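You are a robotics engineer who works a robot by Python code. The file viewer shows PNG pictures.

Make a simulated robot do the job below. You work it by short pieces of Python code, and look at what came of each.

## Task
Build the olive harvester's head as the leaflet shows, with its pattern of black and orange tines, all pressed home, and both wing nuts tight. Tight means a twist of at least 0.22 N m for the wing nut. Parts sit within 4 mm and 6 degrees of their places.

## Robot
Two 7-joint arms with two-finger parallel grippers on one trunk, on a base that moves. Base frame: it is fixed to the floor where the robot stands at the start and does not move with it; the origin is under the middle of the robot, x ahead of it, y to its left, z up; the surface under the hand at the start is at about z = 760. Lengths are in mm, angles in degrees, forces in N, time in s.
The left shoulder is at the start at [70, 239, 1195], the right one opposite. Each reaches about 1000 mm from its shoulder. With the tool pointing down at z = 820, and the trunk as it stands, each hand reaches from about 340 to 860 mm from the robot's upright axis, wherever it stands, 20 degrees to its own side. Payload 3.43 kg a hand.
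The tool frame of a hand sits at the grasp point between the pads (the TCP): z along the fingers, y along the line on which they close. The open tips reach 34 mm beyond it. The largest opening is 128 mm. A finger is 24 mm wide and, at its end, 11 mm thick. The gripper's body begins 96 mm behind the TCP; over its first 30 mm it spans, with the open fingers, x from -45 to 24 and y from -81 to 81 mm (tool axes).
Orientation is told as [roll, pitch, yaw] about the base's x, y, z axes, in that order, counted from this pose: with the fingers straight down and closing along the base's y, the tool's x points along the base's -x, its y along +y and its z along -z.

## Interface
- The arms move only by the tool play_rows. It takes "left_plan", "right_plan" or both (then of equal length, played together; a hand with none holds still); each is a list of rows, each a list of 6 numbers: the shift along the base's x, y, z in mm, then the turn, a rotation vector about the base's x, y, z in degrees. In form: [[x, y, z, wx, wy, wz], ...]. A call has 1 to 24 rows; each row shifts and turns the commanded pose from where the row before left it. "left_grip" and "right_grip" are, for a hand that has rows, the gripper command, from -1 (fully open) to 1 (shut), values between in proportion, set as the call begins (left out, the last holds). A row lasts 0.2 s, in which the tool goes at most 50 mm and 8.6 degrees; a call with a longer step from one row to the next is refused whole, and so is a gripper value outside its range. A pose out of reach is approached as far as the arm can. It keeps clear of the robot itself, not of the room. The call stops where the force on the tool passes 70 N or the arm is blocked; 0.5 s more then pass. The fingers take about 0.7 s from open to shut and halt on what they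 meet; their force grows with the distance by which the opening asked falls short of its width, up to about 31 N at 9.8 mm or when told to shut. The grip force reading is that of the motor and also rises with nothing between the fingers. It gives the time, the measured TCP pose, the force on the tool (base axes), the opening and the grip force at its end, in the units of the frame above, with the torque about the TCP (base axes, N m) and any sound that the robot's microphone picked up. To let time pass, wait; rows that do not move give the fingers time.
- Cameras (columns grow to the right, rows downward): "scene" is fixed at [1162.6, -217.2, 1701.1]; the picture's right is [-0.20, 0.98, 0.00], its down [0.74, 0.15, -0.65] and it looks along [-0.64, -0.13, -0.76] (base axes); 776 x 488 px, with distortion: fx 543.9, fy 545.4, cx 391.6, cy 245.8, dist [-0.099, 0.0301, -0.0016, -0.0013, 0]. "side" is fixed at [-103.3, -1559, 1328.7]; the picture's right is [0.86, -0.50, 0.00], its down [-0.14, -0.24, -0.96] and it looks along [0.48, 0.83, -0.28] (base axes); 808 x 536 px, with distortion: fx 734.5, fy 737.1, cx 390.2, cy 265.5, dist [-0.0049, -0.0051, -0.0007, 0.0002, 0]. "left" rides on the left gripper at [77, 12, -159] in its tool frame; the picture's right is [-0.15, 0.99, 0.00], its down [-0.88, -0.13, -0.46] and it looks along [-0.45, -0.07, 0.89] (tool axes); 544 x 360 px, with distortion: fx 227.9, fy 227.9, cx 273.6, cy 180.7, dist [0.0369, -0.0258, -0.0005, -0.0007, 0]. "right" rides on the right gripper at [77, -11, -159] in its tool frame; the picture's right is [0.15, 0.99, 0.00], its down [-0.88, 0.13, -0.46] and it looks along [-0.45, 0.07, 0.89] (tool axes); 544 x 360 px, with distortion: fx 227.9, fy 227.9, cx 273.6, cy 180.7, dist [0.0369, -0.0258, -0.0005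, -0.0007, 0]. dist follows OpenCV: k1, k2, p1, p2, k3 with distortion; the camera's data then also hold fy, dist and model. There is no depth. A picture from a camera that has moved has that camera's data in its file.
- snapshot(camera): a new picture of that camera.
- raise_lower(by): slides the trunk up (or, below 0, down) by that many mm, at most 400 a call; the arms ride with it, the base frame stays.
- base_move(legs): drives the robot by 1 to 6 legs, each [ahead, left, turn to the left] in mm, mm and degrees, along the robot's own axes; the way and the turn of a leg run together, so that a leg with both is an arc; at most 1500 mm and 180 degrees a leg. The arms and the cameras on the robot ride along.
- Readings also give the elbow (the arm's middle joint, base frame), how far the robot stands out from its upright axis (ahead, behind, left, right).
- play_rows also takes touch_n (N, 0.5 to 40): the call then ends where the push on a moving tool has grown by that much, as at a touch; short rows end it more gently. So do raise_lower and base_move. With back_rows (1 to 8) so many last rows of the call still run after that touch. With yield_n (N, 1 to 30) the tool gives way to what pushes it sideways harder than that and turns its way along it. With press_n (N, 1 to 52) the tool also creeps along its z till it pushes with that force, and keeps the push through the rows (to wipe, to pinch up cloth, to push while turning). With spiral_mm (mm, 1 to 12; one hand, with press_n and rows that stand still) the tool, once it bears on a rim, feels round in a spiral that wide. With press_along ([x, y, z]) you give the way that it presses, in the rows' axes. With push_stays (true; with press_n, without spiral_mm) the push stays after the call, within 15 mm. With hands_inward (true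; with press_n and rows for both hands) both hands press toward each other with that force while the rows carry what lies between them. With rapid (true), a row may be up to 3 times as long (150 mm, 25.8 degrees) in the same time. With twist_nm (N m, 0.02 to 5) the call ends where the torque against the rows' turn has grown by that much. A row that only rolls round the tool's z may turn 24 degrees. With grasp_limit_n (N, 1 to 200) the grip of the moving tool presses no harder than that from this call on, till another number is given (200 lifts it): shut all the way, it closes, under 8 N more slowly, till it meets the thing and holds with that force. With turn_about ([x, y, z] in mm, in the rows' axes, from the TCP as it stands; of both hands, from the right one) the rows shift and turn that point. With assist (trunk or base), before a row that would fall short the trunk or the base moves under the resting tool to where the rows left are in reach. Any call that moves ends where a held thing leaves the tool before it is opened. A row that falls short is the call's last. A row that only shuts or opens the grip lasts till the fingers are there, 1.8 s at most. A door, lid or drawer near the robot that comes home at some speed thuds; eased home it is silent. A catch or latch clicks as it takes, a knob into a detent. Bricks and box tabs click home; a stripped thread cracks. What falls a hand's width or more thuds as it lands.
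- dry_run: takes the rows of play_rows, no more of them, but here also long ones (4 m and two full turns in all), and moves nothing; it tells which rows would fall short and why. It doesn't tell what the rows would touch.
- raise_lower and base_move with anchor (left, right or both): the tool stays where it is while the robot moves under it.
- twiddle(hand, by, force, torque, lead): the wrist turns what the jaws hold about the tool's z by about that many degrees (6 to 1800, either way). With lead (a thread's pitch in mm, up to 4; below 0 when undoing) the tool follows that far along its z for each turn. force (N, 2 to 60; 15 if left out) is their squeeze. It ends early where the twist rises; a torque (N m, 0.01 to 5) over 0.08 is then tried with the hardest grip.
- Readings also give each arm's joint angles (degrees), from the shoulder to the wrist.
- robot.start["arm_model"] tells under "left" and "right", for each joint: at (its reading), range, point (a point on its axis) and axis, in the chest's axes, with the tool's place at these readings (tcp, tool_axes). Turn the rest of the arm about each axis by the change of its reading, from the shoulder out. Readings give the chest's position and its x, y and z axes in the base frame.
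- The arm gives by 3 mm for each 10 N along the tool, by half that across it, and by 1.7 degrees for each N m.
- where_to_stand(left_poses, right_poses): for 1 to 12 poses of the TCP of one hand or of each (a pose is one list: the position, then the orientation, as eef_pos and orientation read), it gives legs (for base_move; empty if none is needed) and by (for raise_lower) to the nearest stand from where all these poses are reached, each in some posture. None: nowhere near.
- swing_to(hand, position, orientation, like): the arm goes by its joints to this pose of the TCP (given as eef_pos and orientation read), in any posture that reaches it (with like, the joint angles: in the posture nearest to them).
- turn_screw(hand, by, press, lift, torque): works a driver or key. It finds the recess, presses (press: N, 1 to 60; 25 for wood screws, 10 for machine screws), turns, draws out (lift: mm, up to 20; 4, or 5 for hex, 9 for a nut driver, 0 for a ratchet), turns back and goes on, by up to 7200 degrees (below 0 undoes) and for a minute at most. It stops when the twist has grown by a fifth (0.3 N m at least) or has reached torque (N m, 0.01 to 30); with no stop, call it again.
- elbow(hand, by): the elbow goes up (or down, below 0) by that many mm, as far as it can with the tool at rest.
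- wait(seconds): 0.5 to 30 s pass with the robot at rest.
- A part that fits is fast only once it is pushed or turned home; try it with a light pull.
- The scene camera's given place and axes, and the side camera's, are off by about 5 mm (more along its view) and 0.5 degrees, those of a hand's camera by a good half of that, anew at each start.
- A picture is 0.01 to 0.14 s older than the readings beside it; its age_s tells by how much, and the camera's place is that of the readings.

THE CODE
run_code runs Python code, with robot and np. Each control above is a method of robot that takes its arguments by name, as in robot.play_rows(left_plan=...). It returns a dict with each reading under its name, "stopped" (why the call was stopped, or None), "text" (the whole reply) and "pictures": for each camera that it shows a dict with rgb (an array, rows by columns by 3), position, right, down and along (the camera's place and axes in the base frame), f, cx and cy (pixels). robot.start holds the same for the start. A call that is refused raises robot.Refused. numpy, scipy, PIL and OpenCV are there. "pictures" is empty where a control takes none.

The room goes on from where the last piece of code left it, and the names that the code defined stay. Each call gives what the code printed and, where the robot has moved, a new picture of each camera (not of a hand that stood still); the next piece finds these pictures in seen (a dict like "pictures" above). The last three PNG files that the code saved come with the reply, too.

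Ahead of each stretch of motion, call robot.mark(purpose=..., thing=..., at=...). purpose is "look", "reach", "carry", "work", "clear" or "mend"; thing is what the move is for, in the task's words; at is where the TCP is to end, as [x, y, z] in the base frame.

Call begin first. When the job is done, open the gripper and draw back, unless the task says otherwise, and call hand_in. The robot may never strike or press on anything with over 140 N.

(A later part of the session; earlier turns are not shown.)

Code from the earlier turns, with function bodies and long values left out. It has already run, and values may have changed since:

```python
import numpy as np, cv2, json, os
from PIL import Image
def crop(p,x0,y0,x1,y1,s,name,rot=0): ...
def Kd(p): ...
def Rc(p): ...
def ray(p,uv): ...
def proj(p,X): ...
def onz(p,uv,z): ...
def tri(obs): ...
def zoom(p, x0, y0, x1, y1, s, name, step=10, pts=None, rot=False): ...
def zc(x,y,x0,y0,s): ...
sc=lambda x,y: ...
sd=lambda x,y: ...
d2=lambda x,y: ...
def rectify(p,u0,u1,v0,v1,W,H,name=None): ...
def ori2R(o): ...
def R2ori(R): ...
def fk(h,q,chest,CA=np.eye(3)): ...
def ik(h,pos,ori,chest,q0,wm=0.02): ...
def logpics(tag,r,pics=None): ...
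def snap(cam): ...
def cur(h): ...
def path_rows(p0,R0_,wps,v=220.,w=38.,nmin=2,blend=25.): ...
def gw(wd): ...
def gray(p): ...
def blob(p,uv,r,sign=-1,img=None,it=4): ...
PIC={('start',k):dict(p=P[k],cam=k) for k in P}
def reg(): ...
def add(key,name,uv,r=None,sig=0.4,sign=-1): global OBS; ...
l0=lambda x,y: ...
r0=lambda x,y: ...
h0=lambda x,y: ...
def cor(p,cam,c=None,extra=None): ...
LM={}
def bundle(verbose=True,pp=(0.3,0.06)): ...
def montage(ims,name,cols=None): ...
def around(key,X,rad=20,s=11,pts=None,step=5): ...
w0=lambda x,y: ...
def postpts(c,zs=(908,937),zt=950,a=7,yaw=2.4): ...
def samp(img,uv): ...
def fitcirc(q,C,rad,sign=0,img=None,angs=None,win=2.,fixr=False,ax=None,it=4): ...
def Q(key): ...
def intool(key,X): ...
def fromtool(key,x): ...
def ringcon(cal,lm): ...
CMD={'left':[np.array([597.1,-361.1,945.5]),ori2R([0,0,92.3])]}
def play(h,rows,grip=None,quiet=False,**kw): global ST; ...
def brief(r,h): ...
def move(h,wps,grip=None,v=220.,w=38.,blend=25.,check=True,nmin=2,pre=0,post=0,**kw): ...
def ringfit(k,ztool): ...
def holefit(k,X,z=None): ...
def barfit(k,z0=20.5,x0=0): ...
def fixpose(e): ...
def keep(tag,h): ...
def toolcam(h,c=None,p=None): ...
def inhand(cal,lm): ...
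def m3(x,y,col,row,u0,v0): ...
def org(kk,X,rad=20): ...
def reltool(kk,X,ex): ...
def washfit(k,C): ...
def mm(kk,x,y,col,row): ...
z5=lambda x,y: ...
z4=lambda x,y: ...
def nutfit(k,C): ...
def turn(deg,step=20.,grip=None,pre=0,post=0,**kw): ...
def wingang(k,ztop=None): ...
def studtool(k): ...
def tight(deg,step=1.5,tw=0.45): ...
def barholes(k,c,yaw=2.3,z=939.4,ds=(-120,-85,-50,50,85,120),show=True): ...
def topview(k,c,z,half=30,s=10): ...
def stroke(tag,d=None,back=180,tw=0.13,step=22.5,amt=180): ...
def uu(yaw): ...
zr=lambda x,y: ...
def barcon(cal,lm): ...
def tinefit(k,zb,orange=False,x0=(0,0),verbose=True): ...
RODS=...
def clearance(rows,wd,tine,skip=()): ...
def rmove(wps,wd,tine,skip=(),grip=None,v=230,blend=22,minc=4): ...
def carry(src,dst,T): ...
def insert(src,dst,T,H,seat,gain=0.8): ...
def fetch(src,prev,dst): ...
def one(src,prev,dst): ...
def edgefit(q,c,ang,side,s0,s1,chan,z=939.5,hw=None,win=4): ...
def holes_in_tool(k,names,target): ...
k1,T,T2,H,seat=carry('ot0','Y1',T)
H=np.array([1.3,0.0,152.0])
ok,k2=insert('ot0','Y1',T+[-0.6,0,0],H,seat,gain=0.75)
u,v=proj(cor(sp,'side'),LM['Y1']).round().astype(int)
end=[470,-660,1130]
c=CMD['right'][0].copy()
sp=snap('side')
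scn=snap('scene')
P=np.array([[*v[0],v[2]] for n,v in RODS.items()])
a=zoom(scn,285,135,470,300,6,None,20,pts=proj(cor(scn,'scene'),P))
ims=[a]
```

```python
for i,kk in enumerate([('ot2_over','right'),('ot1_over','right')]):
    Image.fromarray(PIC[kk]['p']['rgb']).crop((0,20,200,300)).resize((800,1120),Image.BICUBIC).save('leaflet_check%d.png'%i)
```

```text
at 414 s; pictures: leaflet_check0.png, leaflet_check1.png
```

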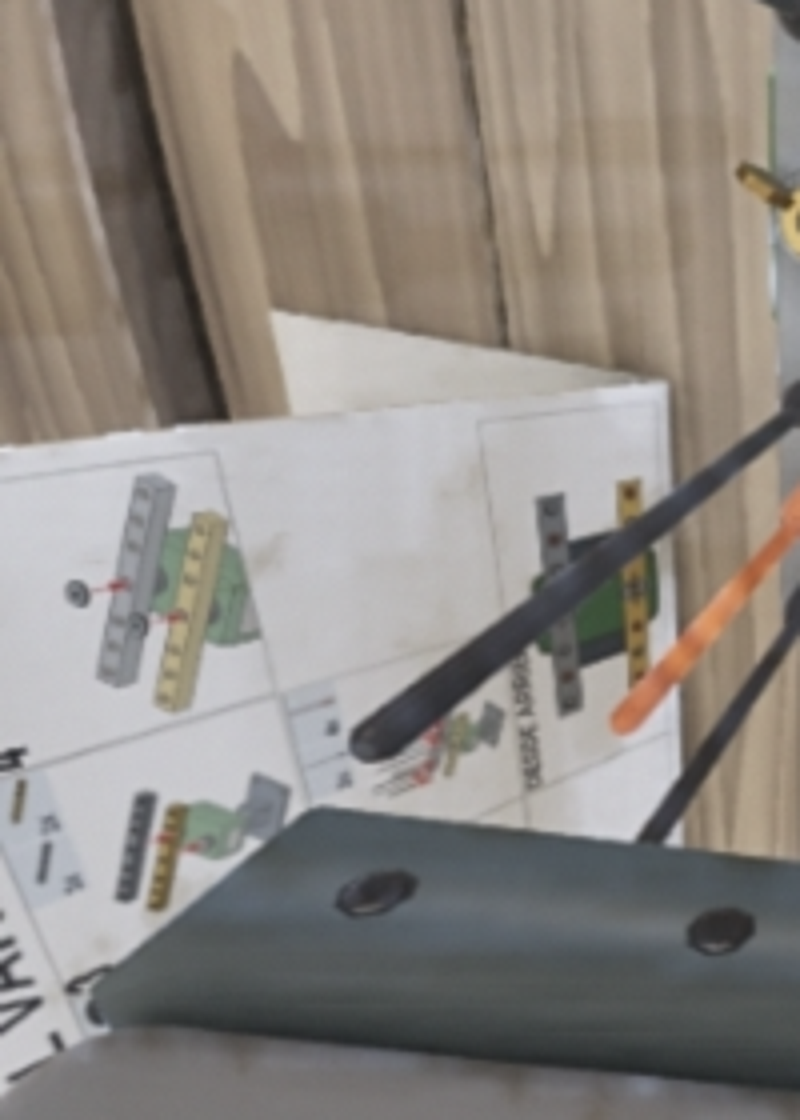

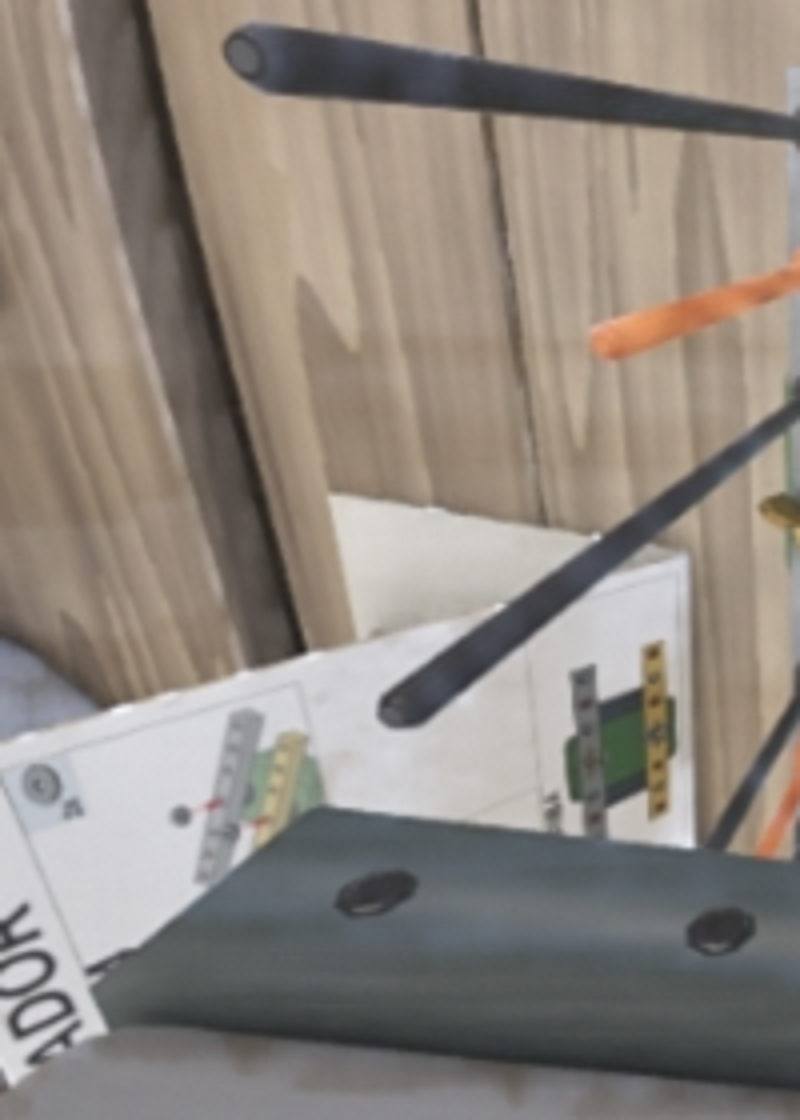

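Request:
hand_in()

```text
Handed in.
```

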